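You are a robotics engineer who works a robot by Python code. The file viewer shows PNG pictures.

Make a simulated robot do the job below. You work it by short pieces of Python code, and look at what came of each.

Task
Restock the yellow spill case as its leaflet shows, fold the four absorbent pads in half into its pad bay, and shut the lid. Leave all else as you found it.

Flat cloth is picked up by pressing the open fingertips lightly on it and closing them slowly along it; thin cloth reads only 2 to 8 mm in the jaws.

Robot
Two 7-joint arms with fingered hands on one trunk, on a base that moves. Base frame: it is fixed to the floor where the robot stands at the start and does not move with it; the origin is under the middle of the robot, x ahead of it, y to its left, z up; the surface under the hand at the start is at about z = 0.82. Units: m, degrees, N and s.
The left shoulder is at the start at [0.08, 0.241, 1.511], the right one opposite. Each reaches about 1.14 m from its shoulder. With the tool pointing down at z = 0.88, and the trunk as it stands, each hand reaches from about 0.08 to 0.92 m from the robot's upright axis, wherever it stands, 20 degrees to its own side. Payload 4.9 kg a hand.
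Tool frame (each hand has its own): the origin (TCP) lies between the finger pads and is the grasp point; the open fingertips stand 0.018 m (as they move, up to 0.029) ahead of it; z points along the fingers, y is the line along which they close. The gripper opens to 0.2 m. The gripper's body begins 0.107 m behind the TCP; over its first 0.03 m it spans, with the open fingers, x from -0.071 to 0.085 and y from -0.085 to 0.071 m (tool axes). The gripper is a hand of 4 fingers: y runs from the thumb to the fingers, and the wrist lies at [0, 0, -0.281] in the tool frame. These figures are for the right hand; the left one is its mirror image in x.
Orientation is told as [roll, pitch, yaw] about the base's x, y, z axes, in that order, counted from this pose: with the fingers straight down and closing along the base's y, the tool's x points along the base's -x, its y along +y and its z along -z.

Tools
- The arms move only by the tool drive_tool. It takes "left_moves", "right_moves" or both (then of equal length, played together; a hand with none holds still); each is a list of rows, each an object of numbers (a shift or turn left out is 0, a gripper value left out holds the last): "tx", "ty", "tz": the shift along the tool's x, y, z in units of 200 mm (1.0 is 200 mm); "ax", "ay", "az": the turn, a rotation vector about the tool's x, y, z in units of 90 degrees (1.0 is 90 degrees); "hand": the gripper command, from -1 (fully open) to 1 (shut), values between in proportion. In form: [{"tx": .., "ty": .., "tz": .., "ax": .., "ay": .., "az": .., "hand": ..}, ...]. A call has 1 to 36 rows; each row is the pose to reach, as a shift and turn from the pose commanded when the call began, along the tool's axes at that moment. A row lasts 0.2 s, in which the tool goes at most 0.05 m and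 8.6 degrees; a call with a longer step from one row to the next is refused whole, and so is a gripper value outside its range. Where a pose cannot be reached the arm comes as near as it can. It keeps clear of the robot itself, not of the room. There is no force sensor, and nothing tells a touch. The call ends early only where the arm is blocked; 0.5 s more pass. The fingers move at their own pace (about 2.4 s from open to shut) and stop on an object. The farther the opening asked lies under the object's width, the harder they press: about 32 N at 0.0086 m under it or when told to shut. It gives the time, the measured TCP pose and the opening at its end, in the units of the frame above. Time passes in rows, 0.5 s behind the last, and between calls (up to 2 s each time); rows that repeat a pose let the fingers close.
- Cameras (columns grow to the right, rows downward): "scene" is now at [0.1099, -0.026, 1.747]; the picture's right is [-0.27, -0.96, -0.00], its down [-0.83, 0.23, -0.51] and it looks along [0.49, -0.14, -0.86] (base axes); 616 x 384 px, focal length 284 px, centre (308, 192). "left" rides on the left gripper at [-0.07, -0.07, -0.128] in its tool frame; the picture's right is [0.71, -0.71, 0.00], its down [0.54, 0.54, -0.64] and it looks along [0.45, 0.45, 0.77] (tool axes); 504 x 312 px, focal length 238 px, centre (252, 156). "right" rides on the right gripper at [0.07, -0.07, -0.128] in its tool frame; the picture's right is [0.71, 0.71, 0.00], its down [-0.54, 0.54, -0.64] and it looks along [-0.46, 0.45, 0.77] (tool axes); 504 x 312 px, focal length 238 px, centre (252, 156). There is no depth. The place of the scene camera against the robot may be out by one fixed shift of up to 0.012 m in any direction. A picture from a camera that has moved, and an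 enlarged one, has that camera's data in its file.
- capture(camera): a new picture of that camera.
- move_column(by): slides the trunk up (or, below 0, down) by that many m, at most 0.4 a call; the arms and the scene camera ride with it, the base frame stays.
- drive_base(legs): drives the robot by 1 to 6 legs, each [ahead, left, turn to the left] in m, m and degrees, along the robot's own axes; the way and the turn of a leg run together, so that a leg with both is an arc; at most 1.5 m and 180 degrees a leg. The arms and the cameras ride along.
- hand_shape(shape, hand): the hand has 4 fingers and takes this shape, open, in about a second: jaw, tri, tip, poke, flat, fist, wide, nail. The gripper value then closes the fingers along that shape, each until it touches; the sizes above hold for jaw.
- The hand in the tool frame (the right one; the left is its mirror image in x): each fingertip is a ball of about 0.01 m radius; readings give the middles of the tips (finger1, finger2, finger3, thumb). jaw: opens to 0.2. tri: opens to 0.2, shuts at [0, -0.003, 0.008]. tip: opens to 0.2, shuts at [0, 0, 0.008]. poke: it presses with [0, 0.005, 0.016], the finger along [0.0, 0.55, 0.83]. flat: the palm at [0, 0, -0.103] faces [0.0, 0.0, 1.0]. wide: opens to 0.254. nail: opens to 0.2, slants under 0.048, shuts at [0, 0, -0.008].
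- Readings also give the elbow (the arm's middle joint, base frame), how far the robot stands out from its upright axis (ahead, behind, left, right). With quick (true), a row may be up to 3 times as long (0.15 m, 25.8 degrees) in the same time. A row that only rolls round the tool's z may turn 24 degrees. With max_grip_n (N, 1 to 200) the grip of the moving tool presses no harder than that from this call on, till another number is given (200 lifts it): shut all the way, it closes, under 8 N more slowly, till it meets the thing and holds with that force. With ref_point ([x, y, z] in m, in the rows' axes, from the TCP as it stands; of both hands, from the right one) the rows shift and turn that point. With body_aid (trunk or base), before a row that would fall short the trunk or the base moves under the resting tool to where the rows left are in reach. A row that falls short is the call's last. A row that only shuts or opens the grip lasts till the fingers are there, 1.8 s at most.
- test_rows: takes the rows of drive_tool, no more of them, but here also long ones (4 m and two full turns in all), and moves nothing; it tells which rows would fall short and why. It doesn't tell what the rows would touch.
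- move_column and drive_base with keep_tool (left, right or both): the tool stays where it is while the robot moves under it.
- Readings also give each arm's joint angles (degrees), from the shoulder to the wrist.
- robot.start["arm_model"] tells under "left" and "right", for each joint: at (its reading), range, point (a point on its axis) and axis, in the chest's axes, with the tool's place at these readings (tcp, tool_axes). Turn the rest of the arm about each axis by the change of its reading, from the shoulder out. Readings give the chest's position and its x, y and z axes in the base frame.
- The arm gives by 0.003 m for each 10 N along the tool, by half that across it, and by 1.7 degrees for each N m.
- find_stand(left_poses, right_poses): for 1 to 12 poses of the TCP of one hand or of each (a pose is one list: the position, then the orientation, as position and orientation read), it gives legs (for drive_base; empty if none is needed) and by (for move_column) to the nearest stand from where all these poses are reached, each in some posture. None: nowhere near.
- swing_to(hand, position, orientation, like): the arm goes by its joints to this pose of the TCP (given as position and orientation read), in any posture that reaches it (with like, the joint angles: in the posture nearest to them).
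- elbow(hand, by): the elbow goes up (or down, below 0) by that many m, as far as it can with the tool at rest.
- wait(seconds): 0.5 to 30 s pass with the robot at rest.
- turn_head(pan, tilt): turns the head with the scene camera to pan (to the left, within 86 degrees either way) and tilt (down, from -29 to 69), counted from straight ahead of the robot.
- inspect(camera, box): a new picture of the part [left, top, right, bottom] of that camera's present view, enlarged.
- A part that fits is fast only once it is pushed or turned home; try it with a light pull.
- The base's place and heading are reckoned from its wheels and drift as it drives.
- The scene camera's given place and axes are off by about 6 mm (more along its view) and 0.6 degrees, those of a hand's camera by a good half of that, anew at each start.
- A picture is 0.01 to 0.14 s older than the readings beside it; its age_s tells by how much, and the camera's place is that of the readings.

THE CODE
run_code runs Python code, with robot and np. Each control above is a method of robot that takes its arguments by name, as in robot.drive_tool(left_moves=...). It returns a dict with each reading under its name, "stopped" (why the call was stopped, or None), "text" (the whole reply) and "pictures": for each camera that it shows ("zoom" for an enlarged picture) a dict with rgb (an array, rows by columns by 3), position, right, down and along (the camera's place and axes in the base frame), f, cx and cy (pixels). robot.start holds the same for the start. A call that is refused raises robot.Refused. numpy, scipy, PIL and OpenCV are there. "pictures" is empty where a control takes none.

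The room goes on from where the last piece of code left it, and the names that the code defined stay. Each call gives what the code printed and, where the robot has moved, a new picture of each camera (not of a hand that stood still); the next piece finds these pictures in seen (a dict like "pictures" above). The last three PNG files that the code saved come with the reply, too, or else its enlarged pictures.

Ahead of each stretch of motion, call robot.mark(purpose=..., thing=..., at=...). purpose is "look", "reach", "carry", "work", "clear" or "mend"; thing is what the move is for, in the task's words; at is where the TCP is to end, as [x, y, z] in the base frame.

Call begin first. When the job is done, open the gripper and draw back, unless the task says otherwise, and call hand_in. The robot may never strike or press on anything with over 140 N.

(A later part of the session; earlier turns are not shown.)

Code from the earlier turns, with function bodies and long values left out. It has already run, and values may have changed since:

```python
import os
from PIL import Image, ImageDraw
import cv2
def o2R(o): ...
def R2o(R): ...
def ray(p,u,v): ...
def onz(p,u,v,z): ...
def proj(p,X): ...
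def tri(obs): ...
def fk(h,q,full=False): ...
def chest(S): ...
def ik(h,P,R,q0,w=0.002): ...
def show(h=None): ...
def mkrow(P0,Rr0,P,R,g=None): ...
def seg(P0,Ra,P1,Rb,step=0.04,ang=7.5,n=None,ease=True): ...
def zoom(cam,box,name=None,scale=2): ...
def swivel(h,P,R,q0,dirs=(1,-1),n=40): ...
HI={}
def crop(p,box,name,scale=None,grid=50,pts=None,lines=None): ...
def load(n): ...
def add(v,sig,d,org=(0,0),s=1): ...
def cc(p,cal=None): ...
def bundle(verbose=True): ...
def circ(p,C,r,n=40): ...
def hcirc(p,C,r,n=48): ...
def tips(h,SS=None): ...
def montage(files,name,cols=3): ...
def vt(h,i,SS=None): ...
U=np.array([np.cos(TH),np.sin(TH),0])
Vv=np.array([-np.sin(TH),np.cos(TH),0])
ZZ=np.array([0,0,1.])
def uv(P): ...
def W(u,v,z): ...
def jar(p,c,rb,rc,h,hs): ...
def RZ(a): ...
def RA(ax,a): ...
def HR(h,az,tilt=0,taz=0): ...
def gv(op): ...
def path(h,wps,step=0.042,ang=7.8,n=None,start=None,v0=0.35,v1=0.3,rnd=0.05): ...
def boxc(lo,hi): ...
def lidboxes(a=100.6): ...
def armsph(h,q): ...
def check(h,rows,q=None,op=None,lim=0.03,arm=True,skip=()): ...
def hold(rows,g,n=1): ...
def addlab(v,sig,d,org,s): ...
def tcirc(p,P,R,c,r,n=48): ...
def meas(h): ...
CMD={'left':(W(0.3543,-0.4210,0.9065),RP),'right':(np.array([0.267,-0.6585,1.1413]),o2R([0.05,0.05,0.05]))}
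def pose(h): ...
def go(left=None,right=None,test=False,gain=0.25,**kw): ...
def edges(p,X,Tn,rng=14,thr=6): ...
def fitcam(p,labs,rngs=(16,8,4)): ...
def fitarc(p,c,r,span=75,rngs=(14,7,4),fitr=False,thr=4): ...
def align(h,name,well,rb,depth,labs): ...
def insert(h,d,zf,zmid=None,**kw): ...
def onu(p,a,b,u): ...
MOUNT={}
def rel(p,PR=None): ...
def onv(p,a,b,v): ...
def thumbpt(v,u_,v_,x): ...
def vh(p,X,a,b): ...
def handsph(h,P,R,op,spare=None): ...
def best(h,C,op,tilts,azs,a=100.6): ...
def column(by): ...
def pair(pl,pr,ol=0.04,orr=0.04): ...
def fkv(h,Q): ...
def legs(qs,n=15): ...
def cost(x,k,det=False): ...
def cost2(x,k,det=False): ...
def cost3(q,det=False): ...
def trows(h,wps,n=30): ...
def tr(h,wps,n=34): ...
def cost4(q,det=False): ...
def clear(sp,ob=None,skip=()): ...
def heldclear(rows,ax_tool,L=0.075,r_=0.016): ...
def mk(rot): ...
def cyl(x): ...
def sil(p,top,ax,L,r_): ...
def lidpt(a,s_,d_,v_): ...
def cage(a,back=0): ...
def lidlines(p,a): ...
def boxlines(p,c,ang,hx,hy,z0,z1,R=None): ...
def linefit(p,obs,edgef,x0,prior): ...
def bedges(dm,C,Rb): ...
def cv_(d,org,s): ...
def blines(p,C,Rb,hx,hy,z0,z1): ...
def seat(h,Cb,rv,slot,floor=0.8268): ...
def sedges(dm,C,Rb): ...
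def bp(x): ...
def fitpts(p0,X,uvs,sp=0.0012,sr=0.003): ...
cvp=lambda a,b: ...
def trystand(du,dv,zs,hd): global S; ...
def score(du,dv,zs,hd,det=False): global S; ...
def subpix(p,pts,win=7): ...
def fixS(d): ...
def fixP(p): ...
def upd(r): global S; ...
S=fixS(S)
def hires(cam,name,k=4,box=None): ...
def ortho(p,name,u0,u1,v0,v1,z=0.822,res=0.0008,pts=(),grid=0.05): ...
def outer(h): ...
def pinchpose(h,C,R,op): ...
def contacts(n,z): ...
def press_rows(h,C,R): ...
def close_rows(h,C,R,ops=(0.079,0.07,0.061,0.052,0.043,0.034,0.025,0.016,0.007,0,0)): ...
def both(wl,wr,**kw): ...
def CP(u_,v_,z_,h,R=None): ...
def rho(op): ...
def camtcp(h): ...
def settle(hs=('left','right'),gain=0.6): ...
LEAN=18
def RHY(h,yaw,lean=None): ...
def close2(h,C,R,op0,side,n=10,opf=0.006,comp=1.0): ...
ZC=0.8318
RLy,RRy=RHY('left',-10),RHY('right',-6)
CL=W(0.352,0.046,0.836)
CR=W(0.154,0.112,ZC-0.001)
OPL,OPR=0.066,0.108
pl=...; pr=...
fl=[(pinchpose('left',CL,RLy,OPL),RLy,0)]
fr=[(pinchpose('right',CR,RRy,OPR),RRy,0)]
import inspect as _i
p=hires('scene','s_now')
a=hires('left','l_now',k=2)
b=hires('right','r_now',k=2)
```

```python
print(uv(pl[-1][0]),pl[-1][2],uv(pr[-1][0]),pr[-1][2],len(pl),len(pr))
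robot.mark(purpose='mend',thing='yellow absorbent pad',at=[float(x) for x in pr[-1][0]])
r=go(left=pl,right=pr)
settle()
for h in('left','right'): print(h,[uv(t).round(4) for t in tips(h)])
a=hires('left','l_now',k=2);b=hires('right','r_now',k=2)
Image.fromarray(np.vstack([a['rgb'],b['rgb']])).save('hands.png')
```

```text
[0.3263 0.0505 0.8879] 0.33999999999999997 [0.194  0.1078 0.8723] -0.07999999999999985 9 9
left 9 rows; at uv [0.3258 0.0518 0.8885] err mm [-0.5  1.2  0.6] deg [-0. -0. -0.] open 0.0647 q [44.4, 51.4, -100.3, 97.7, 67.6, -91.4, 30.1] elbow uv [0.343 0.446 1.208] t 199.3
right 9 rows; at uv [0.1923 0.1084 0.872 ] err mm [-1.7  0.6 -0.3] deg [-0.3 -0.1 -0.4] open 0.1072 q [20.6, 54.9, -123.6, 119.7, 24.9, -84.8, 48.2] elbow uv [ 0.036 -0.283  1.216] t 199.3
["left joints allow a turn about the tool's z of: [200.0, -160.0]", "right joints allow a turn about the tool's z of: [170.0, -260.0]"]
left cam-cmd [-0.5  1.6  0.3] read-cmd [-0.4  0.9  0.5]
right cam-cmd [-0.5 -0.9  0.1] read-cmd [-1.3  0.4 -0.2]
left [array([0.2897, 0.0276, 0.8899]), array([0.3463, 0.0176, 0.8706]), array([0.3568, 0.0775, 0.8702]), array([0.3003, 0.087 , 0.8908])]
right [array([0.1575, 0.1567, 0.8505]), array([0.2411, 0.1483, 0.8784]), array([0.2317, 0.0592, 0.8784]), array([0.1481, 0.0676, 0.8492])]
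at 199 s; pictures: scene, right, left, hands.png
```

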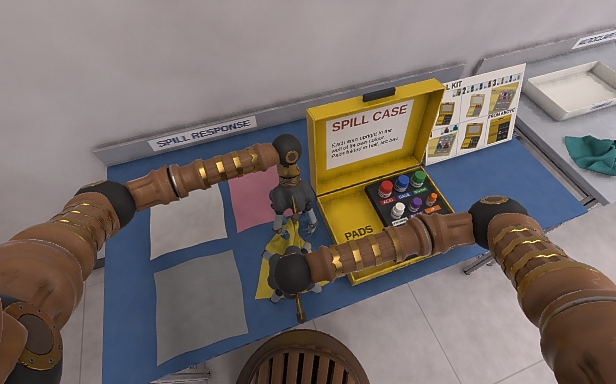

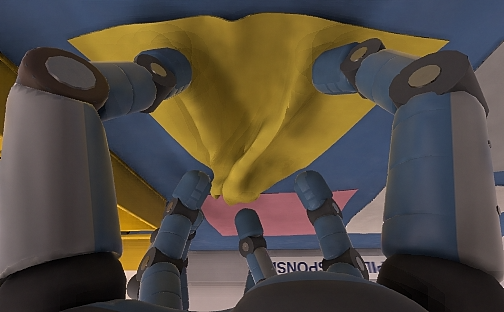

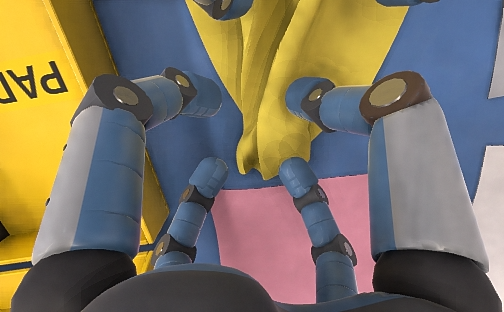

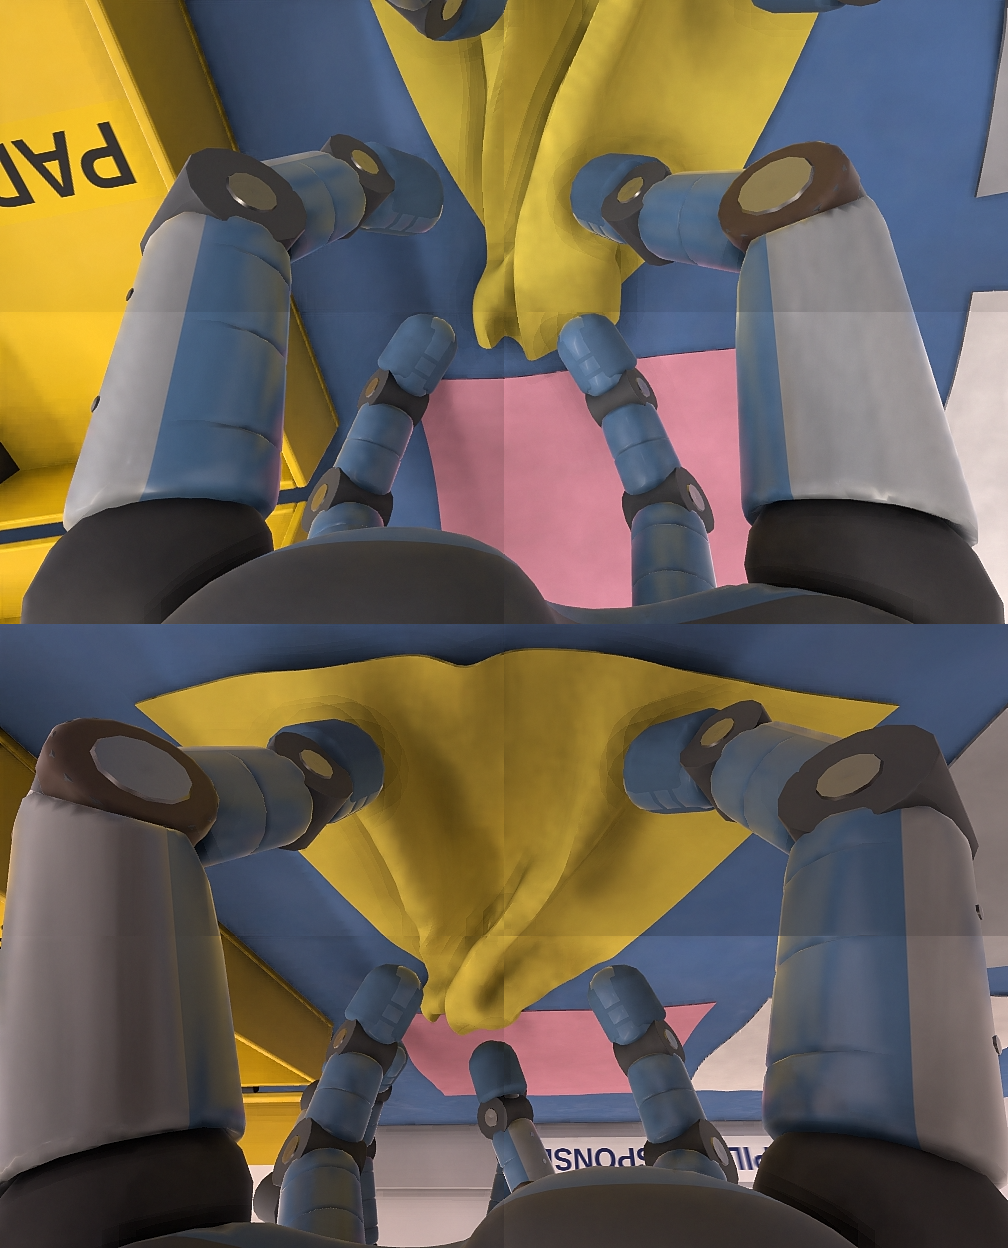

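```python
robot.mark(purpose='reach',thing='yellow absorbent pad',at=[float(x) for x in pinchpose('right',CR,RRy,OPR)])
dl,dr=both([(pinchpose('left',CL,RLy,OPL),RLy,gv(OPL))],[(pinchpose('right',CR,RRy,OPR),RRy,gv(OPR))],step=0.015)
r=go(left=dl,right=dr,gain=0)
for h in('left','right'): print(h,[uv(t).round(4) for t in tips(h)], (uv(camtcp(h)-CMD[h][0])*1000).round(1))
a=hires('left','l_now',k=2);b=hires('right','r_now',k=2)
Image.fromarray(np.vstack([a['rgb'],b['rgb']])).save('hands.png')
```

```text
left 4 rows; at uv [0.3286 0.0502 0.8519] err mm [ 2.4 -0.4 -1. ] deg [-0. -0. -0.] open 0.0648 q [43.3, 50.1, -101.7, 93.2, 66.2, -88.2, 27.8] elbow uv [0.336 0.437 1.198] t 200.7
right 4 rows; at uv [0.1944 0.1086 0.8531] err mm [0.4 0.9 0.8] deg [-0.1  0.2  0.1] open 0.1072 q [20.7, 54.2, -124.5, 117.3, 24.3, -82.6, 47.5] elbow uv [ 0.034 -0.279  1.21 ] t 200.7
["left joints allow a turn about the tool's z of: [200.0, -170.0]", "right joints allow a turn about the tool's z of: [170.0, -260.0]"]
left [array([0.2925, 0.026 , 0.8533]), array([0.3491, 0.0159, 0.834 ]), array([0.3591, 0.0751, 0.8347]), array([0.3032, 0.0854, 0.8542])] [ 1.9 -0.9 -1.8]
right [array([0.159 , 0.1568, 0.832 ]), array([0.2443, 0.1487, 0.8595]), array([0.2342, 0.0598, 0.8591]), array([0.1499, 0.0691, 0.8322])] [ 1.6 -1.1  1.7]
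at 201 s; pictures: scene, right, left, hands.png
```

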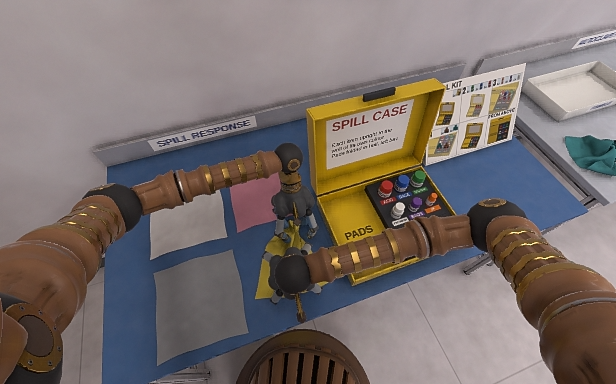

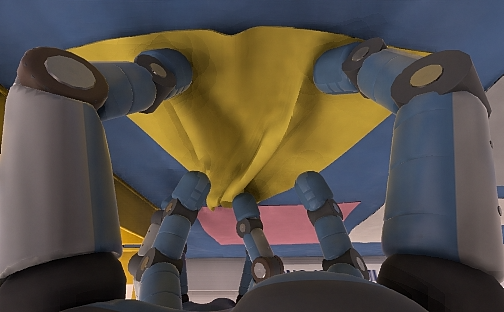

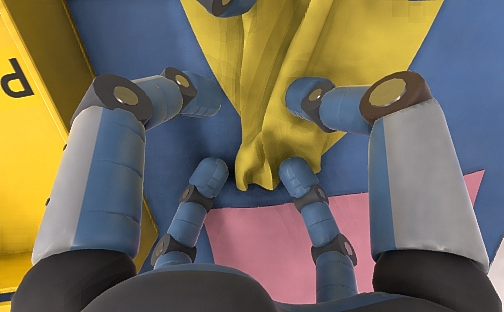

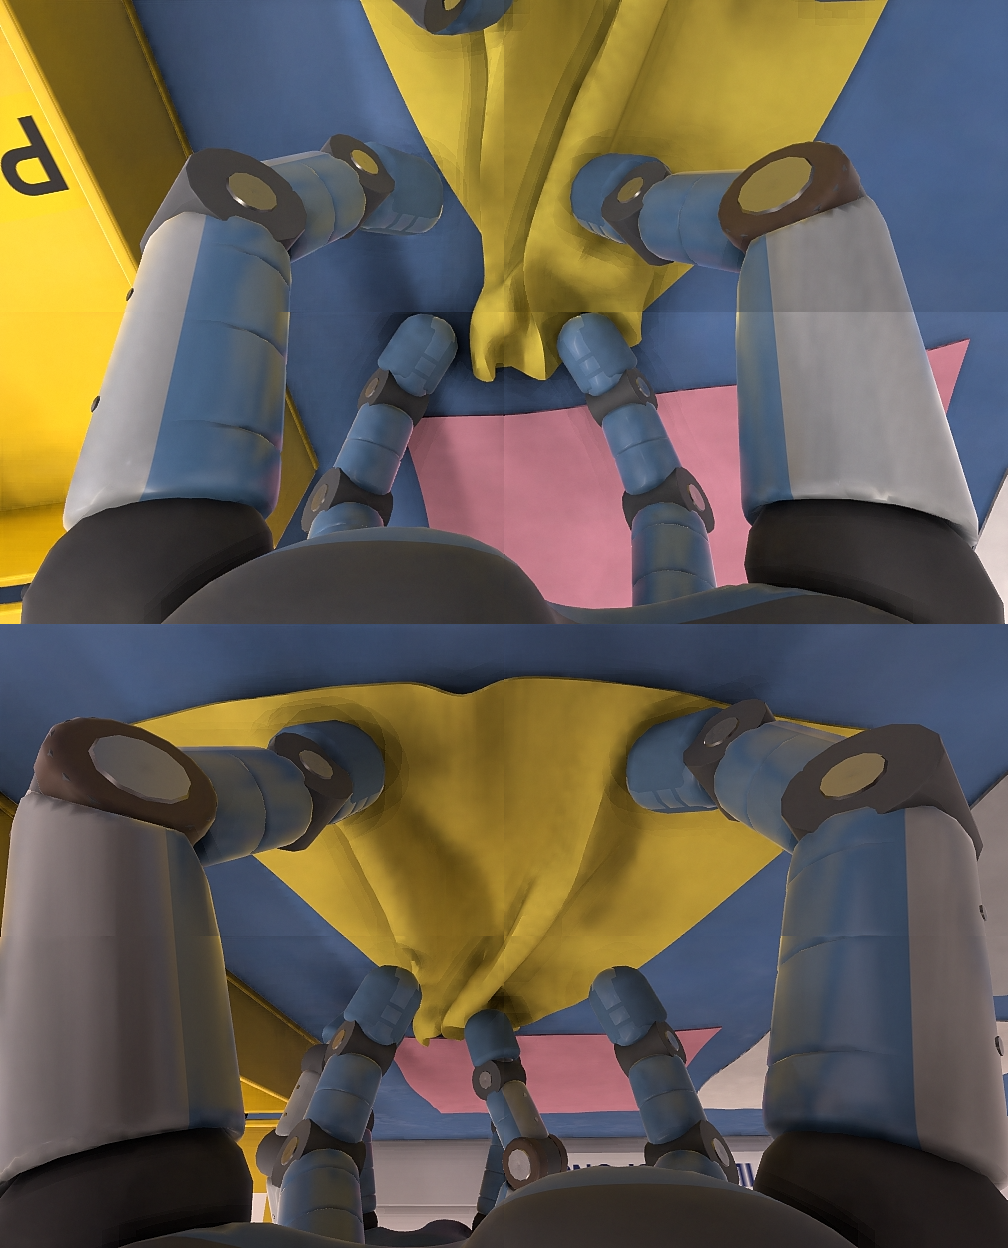

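```python
robot.mark(purpose='reach',thing='yellow absorbent pad',at=[float(x) for x in CR])
cl_=close2('left',CL+W(-0.001,0,0.0005),RLy,OPL,np.zeros(3))
cr_=close2('right',CR+W(-0.001,0,0.0),RRy,OPR,-Vv)
print([uv(x[0]).round(4) for x in cr_[::3]])
r=go(left=cl_[:6],right=cr_[:6],gain=0)
for h in('left','right'): print(h,[uv(t).round(4) for t in tips(h)], (uv(camtcp(h)-CMD[h][0])*1000).round(1))
a=hires('left','l_now',k=2);b=hires('right','r_now',k=2)
Image.fromarray(np.vstack([a['rgb'],b['rgb']])).save('hands.png')
```

```text
[array([0.1896, 0.1042, 0.8512]), array([0.1794, 0.0934, 0.8478]), array([0.1691, 0.0825, 0.8445]), array([0.1589, 0.0717, 0.8411])]
left 6 rows; at uv [0.337  0.0481 0.8486] err mm [-0.2 -0.3 -0.9] deg [-0.  -0.  -0.1] open 0.0351 q [42.6, 50.2, -101.0, 91.4, 66.5, -87.9, 26.6] elbow uv [0.337 0.434 1.197] t 202.5
right 6 rows; at uv [0.1738 0.0872 0.847 ] err mm [1.2 1.1 1.4] deg [-0.2  0.2 -0. ] open 0.049 q [24.4, 54.9, -128.7, 119.6, 21.9, -81.6, 48.5] elbow uv [ 0.021 -0.3    1.213] t 202.5
["left joints allow a turn about the tool's z of: [200.0, -170.0]", "right joints allow a turn about the tool's z of: [170.0, -260.0]"]
left [array([0.3272, 0.0417, 0.8512]), array([0.342 , 0.0362, 0.8451]), array([0.3467, 0.0564, 0.8453]), array([0.3283, 0.0618, 0.8494])] [-1.  -0.4 -1.1]
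right [array([0.1562, 0.1136, 0.832 ]), array([0.2014, 0.1084, 0.8459]), array([0.1964, 0.0603, 0.8467]), array([0.1518, 0.0652, 0.833 ])] [ 1.1 -0.   2.4]
at 202 s; pictures: scene, right, left, hands.png
```

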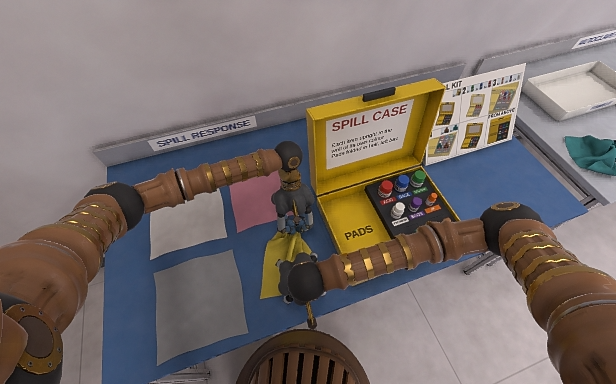

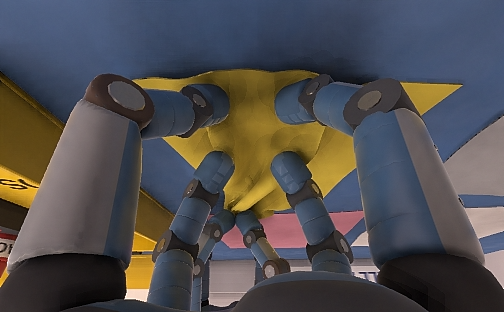

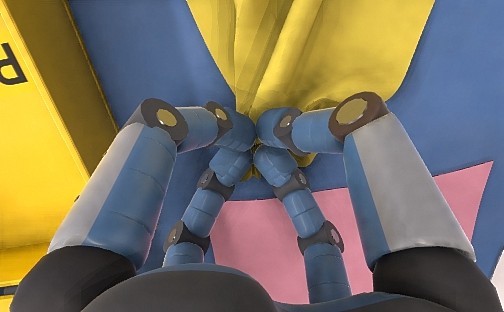

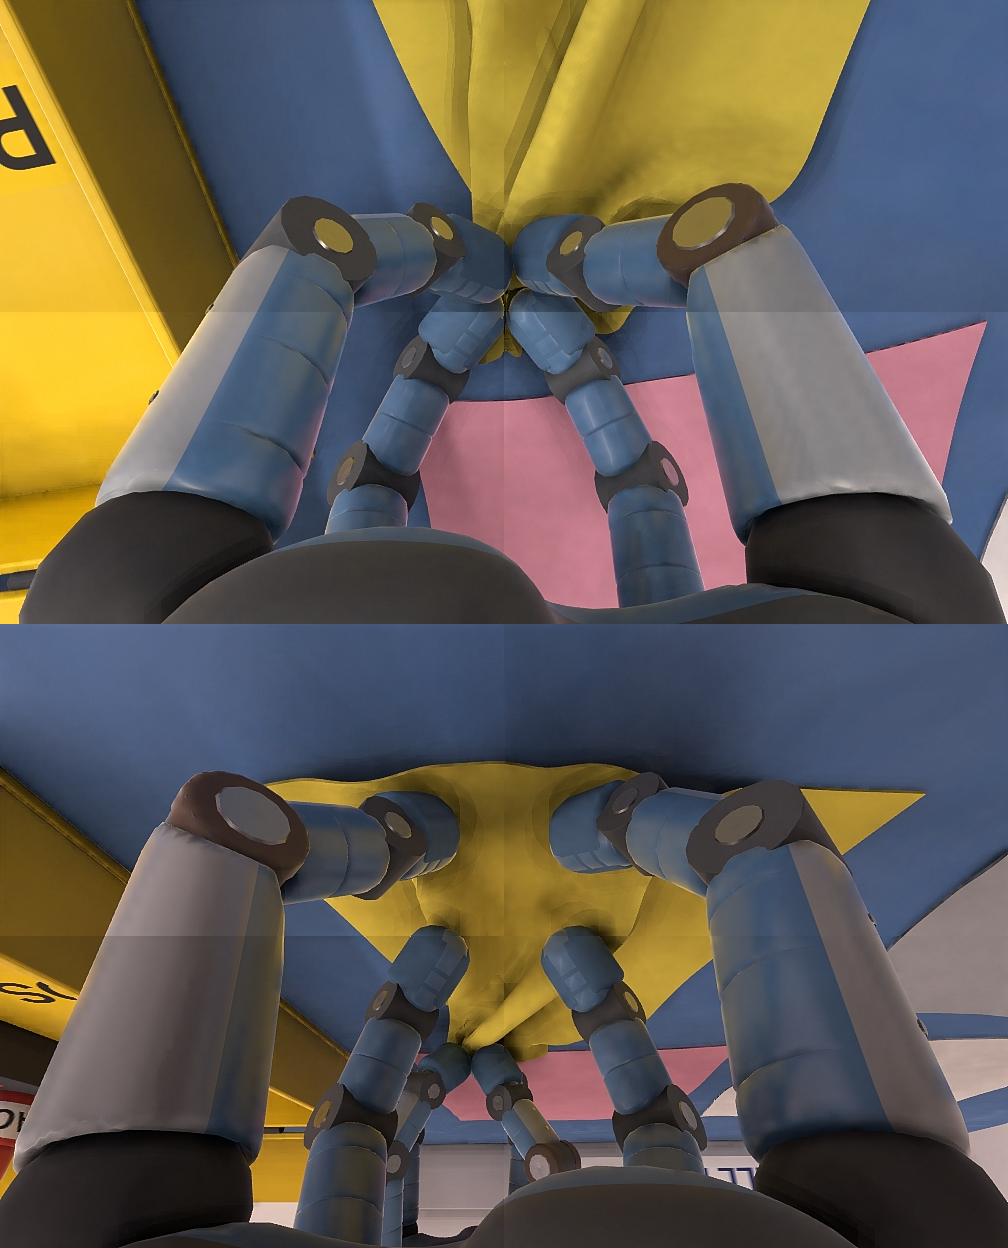

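```python
print(S['left_fingertips'],S['right_fingertips']);print(r['text'])
p2=hires('scene','s_now2',box=[200,180,380,320])
_=ortho(cc(p2),'or',0.05,0.45,-0.1,0.3,res=0.0005,pts=[(0.162,0.236),(0.136,-0.006)])
zoom('right',[170,40,340,146],'z1',scale=2)
zoom('left',[190,90,340,200],'z2',scale=2)
```

```text
[[-0.012, -0.0006, 0.0002], [-0.0022, 0.0132, 0.0012], [0.0131, -0.0008, 0.0006], [0.0009, -0.016, 0.0026]] [[0.0341, 0.0004, 0.008], [0.0002, 0.0337, 0.0087], [-0.0342, -0.0003, 0.0081], [-0.0009, -0.0333, 0.0074]]
clock: 202.5
left_position: [0.3226, 0.0994, 0.8486]
left_orientation: [-12.9, -12.6, -134.5]
left_opening: 0.0351
left_shape: jaw
left_fingertips: [[-0.012, -0.0006, 0.0002], [-0.0022, 0.0132, 0.0012], [0.0131, -0.0008, 0.0006], [0.0009, -0.016, 0.0026]]
left_joint angles: [42.6, 50.2, -101.0, 91.4, 66.5, -87.9, 26.6]
left_elbow: [0.2612, 0.4802, 1.1966]
right_position: [0.1552, 0.1119, 0.847]
right_orientation: [12.7, -12.6, -43.2]
right_opening: 0.049
right_shape: jaw
right_fingertips: [[0.0341, 0.0004, 0.008], [0.0002, 0.0337, 0.0087], [-0.0342, -0.0003, 0.0081], [-0.0009, -0.0333, 0.0074]]
right_joint angles: [24.4, 54.9, -128.7, 119.6, 21.9, -81.6, 48.5]
right_elbow: [0.0667, -0.2944, 1.2134]
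left joints allow a turn about the tool's z of: [200.0, -170.0]
right joints allow a turn about the tool's z of: [170.0, -260.0]
trunk travel left (down, up): [-0.508, 0.332]
robot x, y, heading: [-0.212, 0.1723, -18.2]
stands out: [0.68, 0.3, 0.528, 0.434]
chest position: [-0.2098, 0.1721, 1.4907]
chest axes: [[0.9495, -0.3139, -0.0037], [0.3139, 0.9495, -0.0005], [0.0037, -0.0007, 1.0]]
head pan, tilt: [7.9, 58.0]
at 202 s; pictures: or.png, z1.png, z2.png
```

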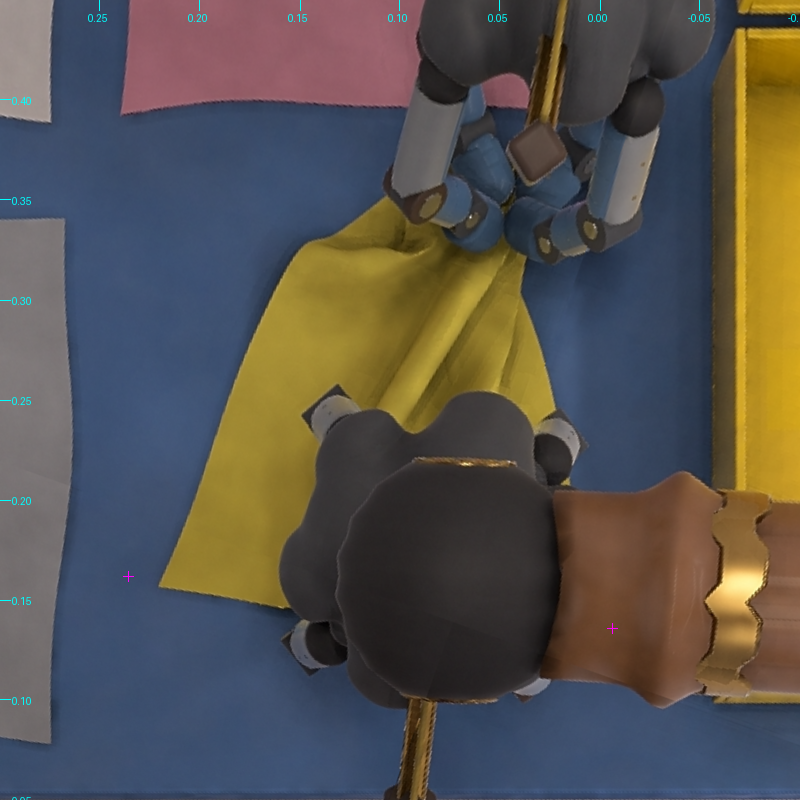

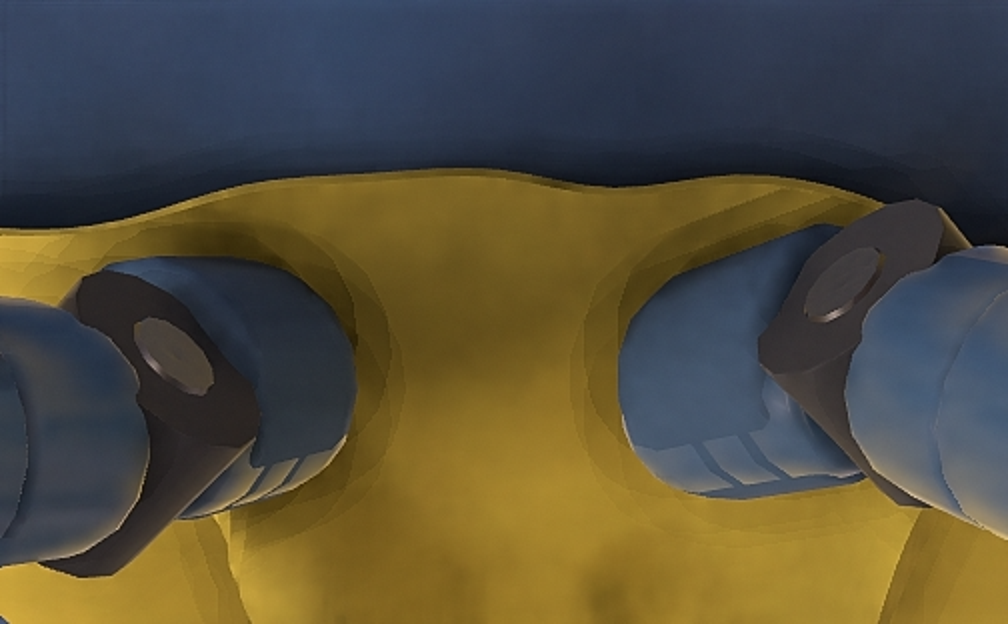

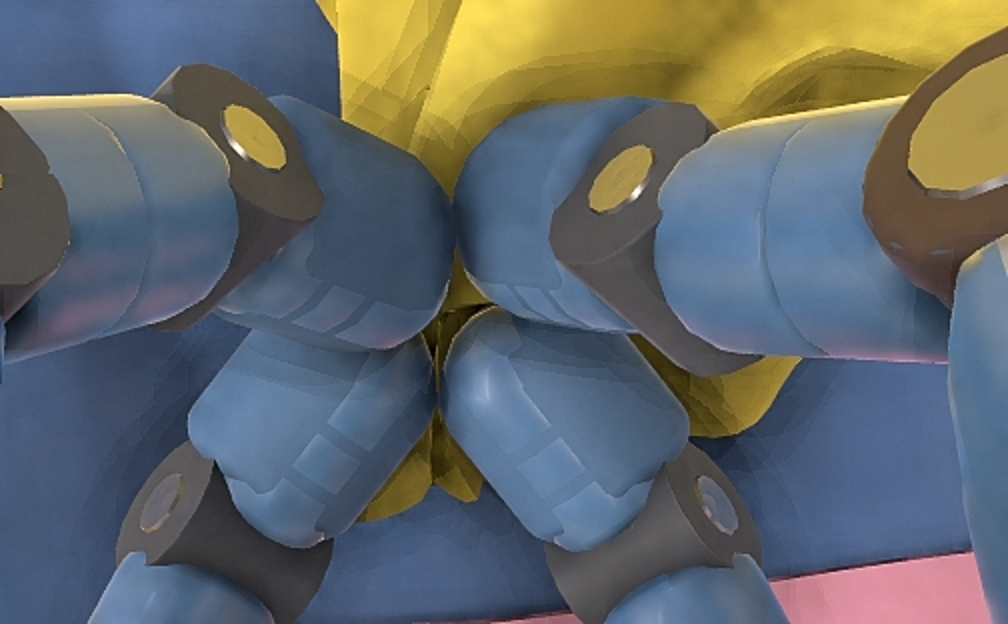

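```python
import glob
fs=sorted(glob.glob('*.png'),key=os.path.getmtime);print(os.getcwd(),fs[-12:])
print([k for k in HI][-12:])
b=hires('right','r_half',k=4)
Image.fromarray(b['rgb']).crop((400,150,1900,1000)).save('rh.png')
_=ortho(rel(b,(camtcp('right'),pose('right')[1])),'or',0.10,0.32,-0.04,0.26,res=0.0003,pts=[(0.162,0.236),(0.136,-0.006),(0.1562,0.1136),(0.1518,0.0652)])
```

```text
/workdir/runs/start0 ['a.png', 'b.png', 'c.png', 'sc.png', 'hands.png', 'or.png', 'z1.png', 'z2.png']
['s25', 's26', 'l26', 'r27', 'l27', 's28', 'l28', 'r28', 's_now', 'l_now', 'r_now', 's_now2']
at 202 s; pictures: rh.png, or.png
```

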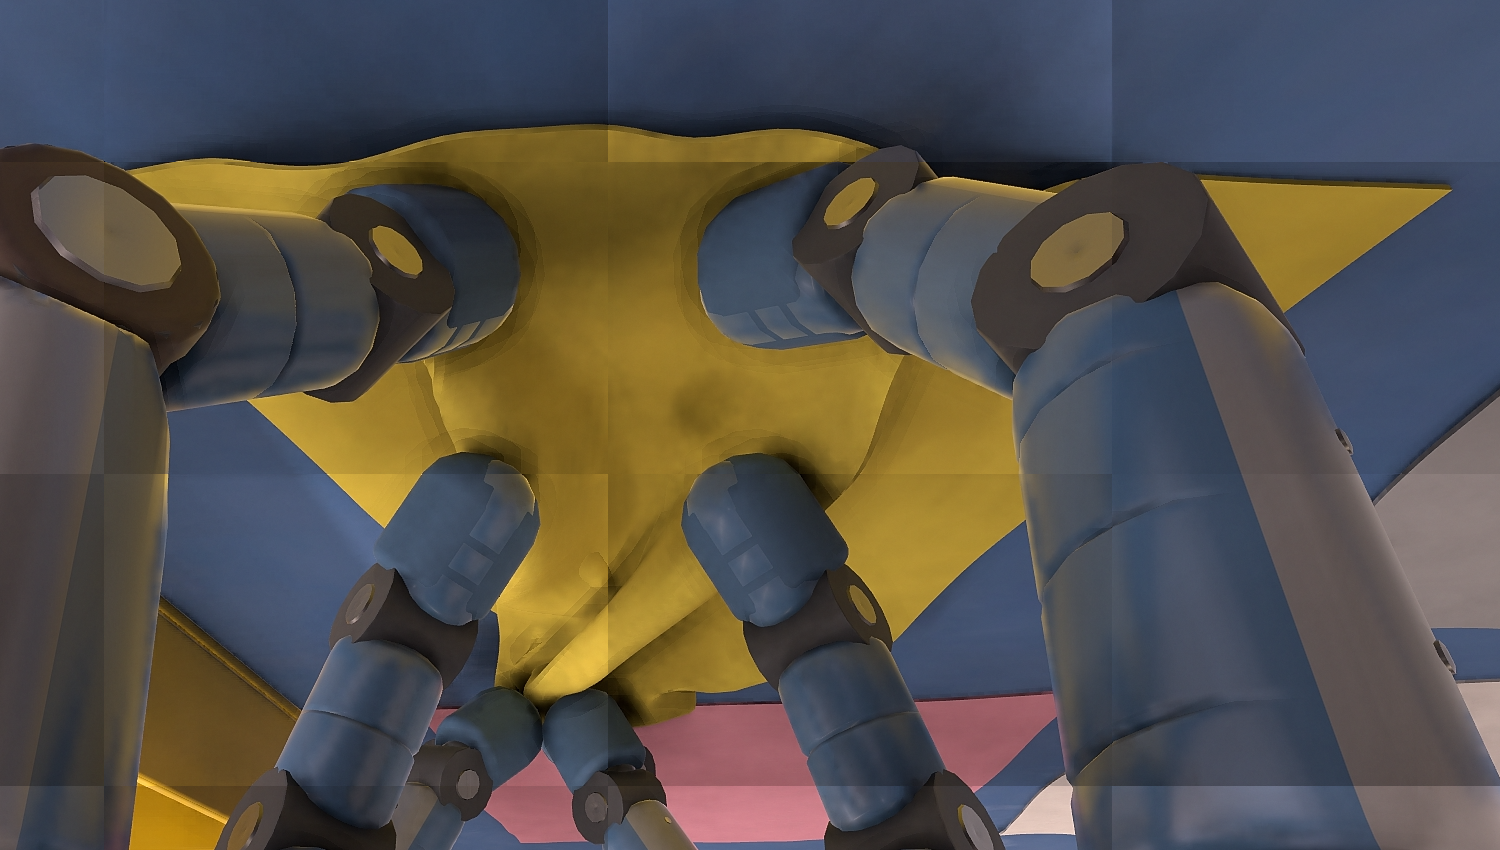

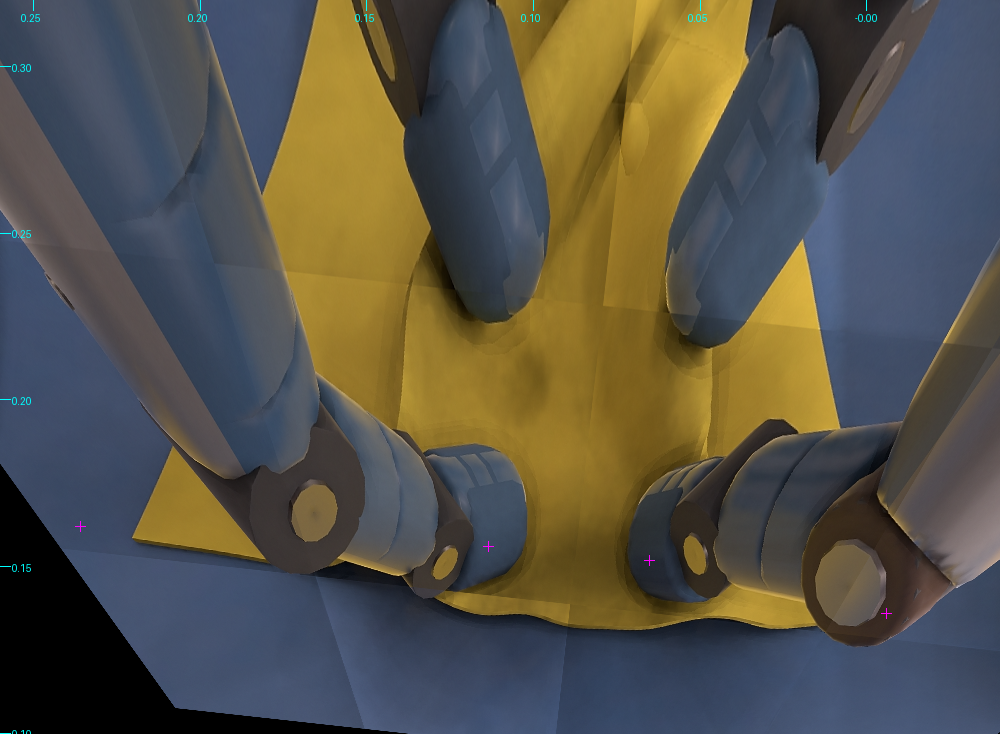

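```python
def fimg(h):
    box={'right':[180,60,332,154],'left':[176,128,328,222]}[h]
    return robot.inspect(camera=h,box=box)['pictures']['zoom']['rgb']
f0=fimg('right');c0=camtcp('right')
P_,R_=cr_[5][0],cr_[5][1]
r=go(right=[(P_-0.0015*ZZ,R_,cr_[5][2])],gain=0)
f1=fimg('right');c1=camtcp('right');print(uv(c1-c0)*1000,S['right_fingertips'],S['left_fingertips'],S['left_opening'])
def shift(f0,f1,box):
    x0,y0,x1,y1=box;A=cv2.cvtColor(f0,cv2.COLOR_RGB2GRAY).astype(np.float32);B=cv2.cvtColor(f1,cv2.COLOR_RGB2GRAY).astype(np.float32)
    m=18;res=cv2.matchTemplate(B[max(0,y0-m):y1+m,max(0,x0-m):x1+m],A[y0:y1,x0:x1],cv2.TM_CCOEFF_NORMED);j=np.unravel_index(res.argmax(),res.shape);return j[1]-min(m,x0),j[0]-min(m,y0),round(float(res.max()),3)
Image.fromarray(np.vstack([f0,f1])).resize((1008,1248)).save('ff.png')
print(shift(f0,f1,(30,90,150,190)),shift(f0,f1,(330,80,470,200)))
```

```text
right 1 rows; at uv [0.1744 0.0848 0.8457] err mm [ 1.8 -1.4  1.6] deg [-0.1  0.1 -0. ] open 0.0448 q [24.5, 54.9, -128.9, 119.5, 21.7, -81.3, 48.5] elbow uv [ 0.018 -0.301  1.212] t 203.2
["right joints allow a turn about the tool's z of: [170.0, -260.0]"]
[ 0.3309 -0.4588 -1.7   ] [[0.03, -0.0001, 0.0064], [0.0008, 0.0298, 0.0073], [-0.0297, 0.0, 0.0073], [-0.0007, -0.03, 0.0075]] [[-0.0105, -0.001, 0.0009], [-0.0017, 0.014, 0.0026], [0.0128, -0.0014, 0.001], [0.0, -0.0162, 0.0028]] 0.0297
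(np.int64(18), np.int64(15), 0.791) (np.int64(-18), np.int64(17), 0.805)
at 203 s; pictures: scene, right, left, ff.png
```

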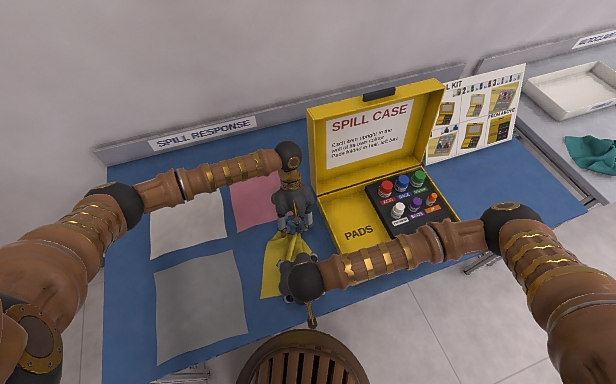

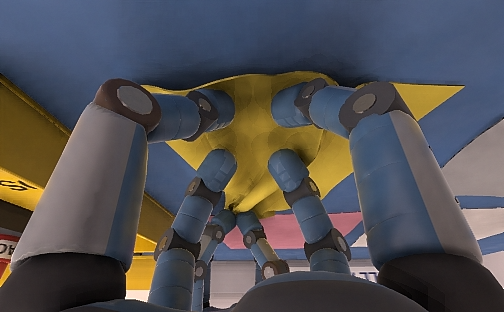

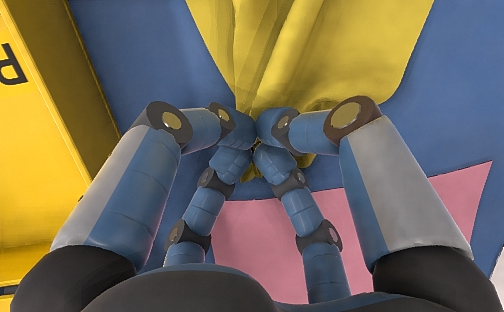

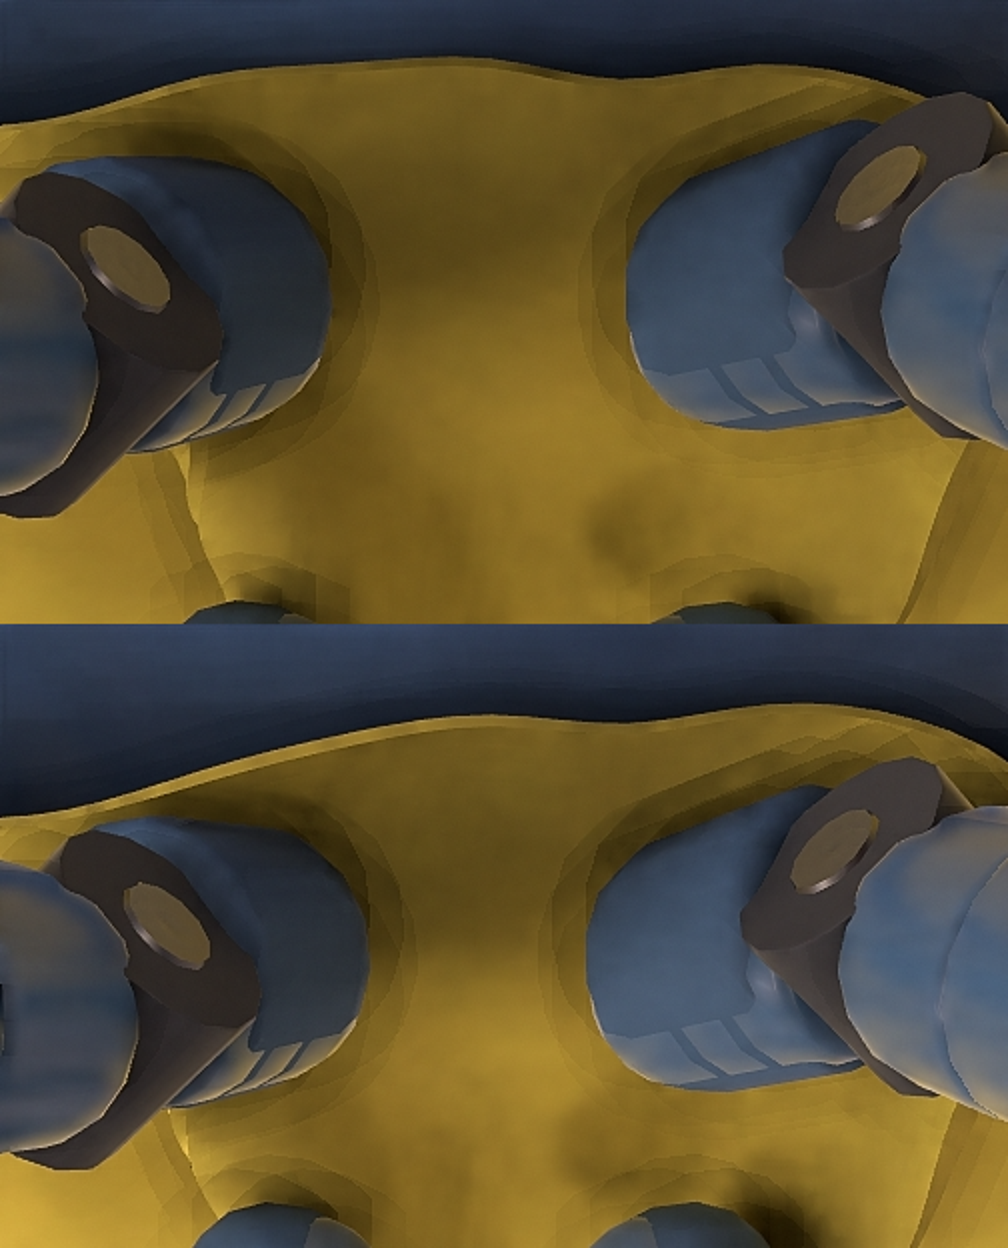

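```python
f0=f1;c0=c1
r=go(right=[(P_-0.003*ZZ,R_,cr_[5][2])],gain=0)
f1=fimg('right');c1=camtcp('right');print(uv(c1-c0)*1000,(uv(c1-CMD['right'][0])*1000).round(1),S['right_fingertips'],S['left_fingertips'],S['left_opening'])
print([uv(t).round(4) for t in tips('right')])
Image.fromarray(np.vstack([f0,f1])).resize((1008,1248)).save('ff.png')
print(shift(f0,f1,(30,100,170,200)),shift(f0,f1,(310,80,450,200)))
```

```text
right 1 rows; at uv [0.1753 0.0859 0.8468] err mm [ 2.7 -0.3  4.2] deg [-0.   0.   0.2] open 0.0465 q [24.5, 55.0, -128.6, 119.5, 22.1, -81.3, 48.2] elbow uv [ 0.017 -0.302  1.213] t 204.8
["right joints allow a turn about the tool's z of: [170.0, -260.0]"]
[ 2.3051 -0.7788  1.9   ] [ 3.8 -1.3  5.6] [[0.0331, 0.0, 0.0083], [-0.0004, 0.0333, 0.0081], [-0.0328, 0.0003, 0.0075], [-0.0004, -0.0321, 0.0078]] [[-0.023, 0.0001, 0.0084], [-0.0001, 0.0214, 0.0071], [0.0213, 0.0005, 0.0064], [-0.0002, -0.0216, 0.0064]] 0.0272
[array([0.158 , 0.1111, 0.8317]), array([0.2027, 0.1065, 0.8464]), array([0.1974, 0.0605, 0.8469]), array([0.1541, 0.0649, 0.8325])]
(np.int64(-9), np.int64(-8), 0.862) (np.int64(17), np.int64(-15), 0.924)
at 205 s; pictures: scene, ff.png
```

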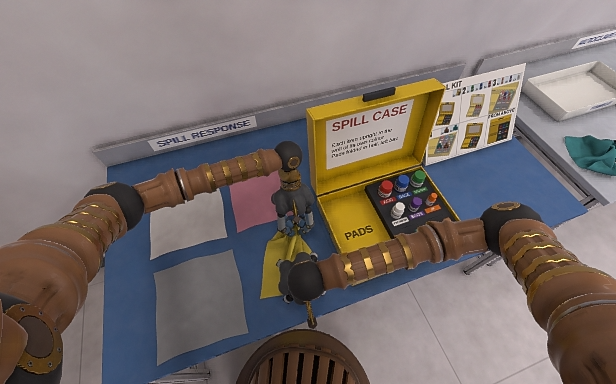

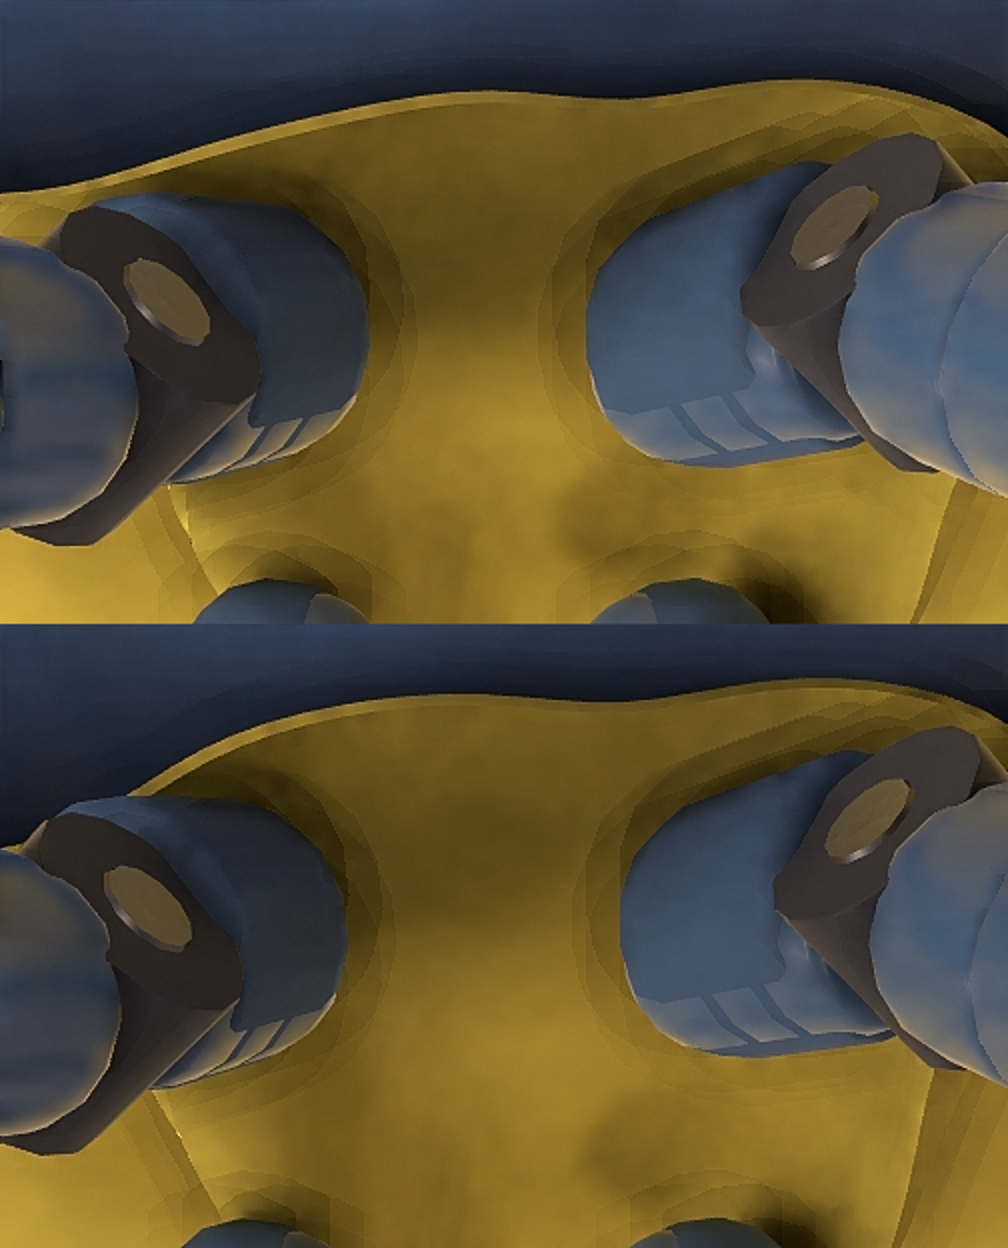

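```python
robot.mark(purpose='mend',thing='yellow absorbent pad',at=[float(x) for x in P_-0.012*U])
b0=hires('right','r_d0',k=2);PR0=meas('right')
rows=[(P_-0.001*ZZ-U*0.012*t,R_,cr_[5][2]) for t in (0,0.25,0.5,0.75,1)]
r=go(right=rows,gain=0,max_grip_n=3)
print(S['right_fingertips'],S['left_fingertips'],S['left_opening'],[uv(t).round(4) for t in tips('right')],(uv(camtcp('right')-CMD['right'][0])*1000).round(1))
b1=hires('right','r_d1',k=2)
Image.fromarray(np.vstack([b0['rgb'][60:460],b1['rgb'][60:460]])).resize((1512,1200)).save('ff.png')
```

```text
right 5 rows; at uv [0.166  0.0863 0.8476] err mm [5.5 0.2 3. ] deg [-0.1 -0.2  0. ] open 0.0465 q [24.7, 55.2, -130.0, 120.8, 21.0, -82.0, 49.7] elbow uv [ 0.02  -0.304  1.213] t 206.3
["right joints allow a turn about the tool's z of: [170.0, -260.0]"]
[[0.0335, -0.0002, 0.0081], [-0.0004, 0.0333, 0.0081], [-0.0328, 0.0003, 0.0075], [-0.0005, -0.0332, 0.0083]] [[-0.023, 0.0001, 0.0084], [-0.0001, 0.0214, 0.0071], [0.0213, 0.0005, 0.0064], [-0.0002, -0.0216, 0.0064]] 0.0273 [array([0.1485, 0.1118, 0.8324]), array([0.1935, 0.1069, 0.8473]), array([0.1881, 0.0609, 0.8479]), array([0.1443, 0.0646, 0.8325])] [ 4.  -1.7  3.1]
at 206 s; pictures: scene, right, ff.png
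```

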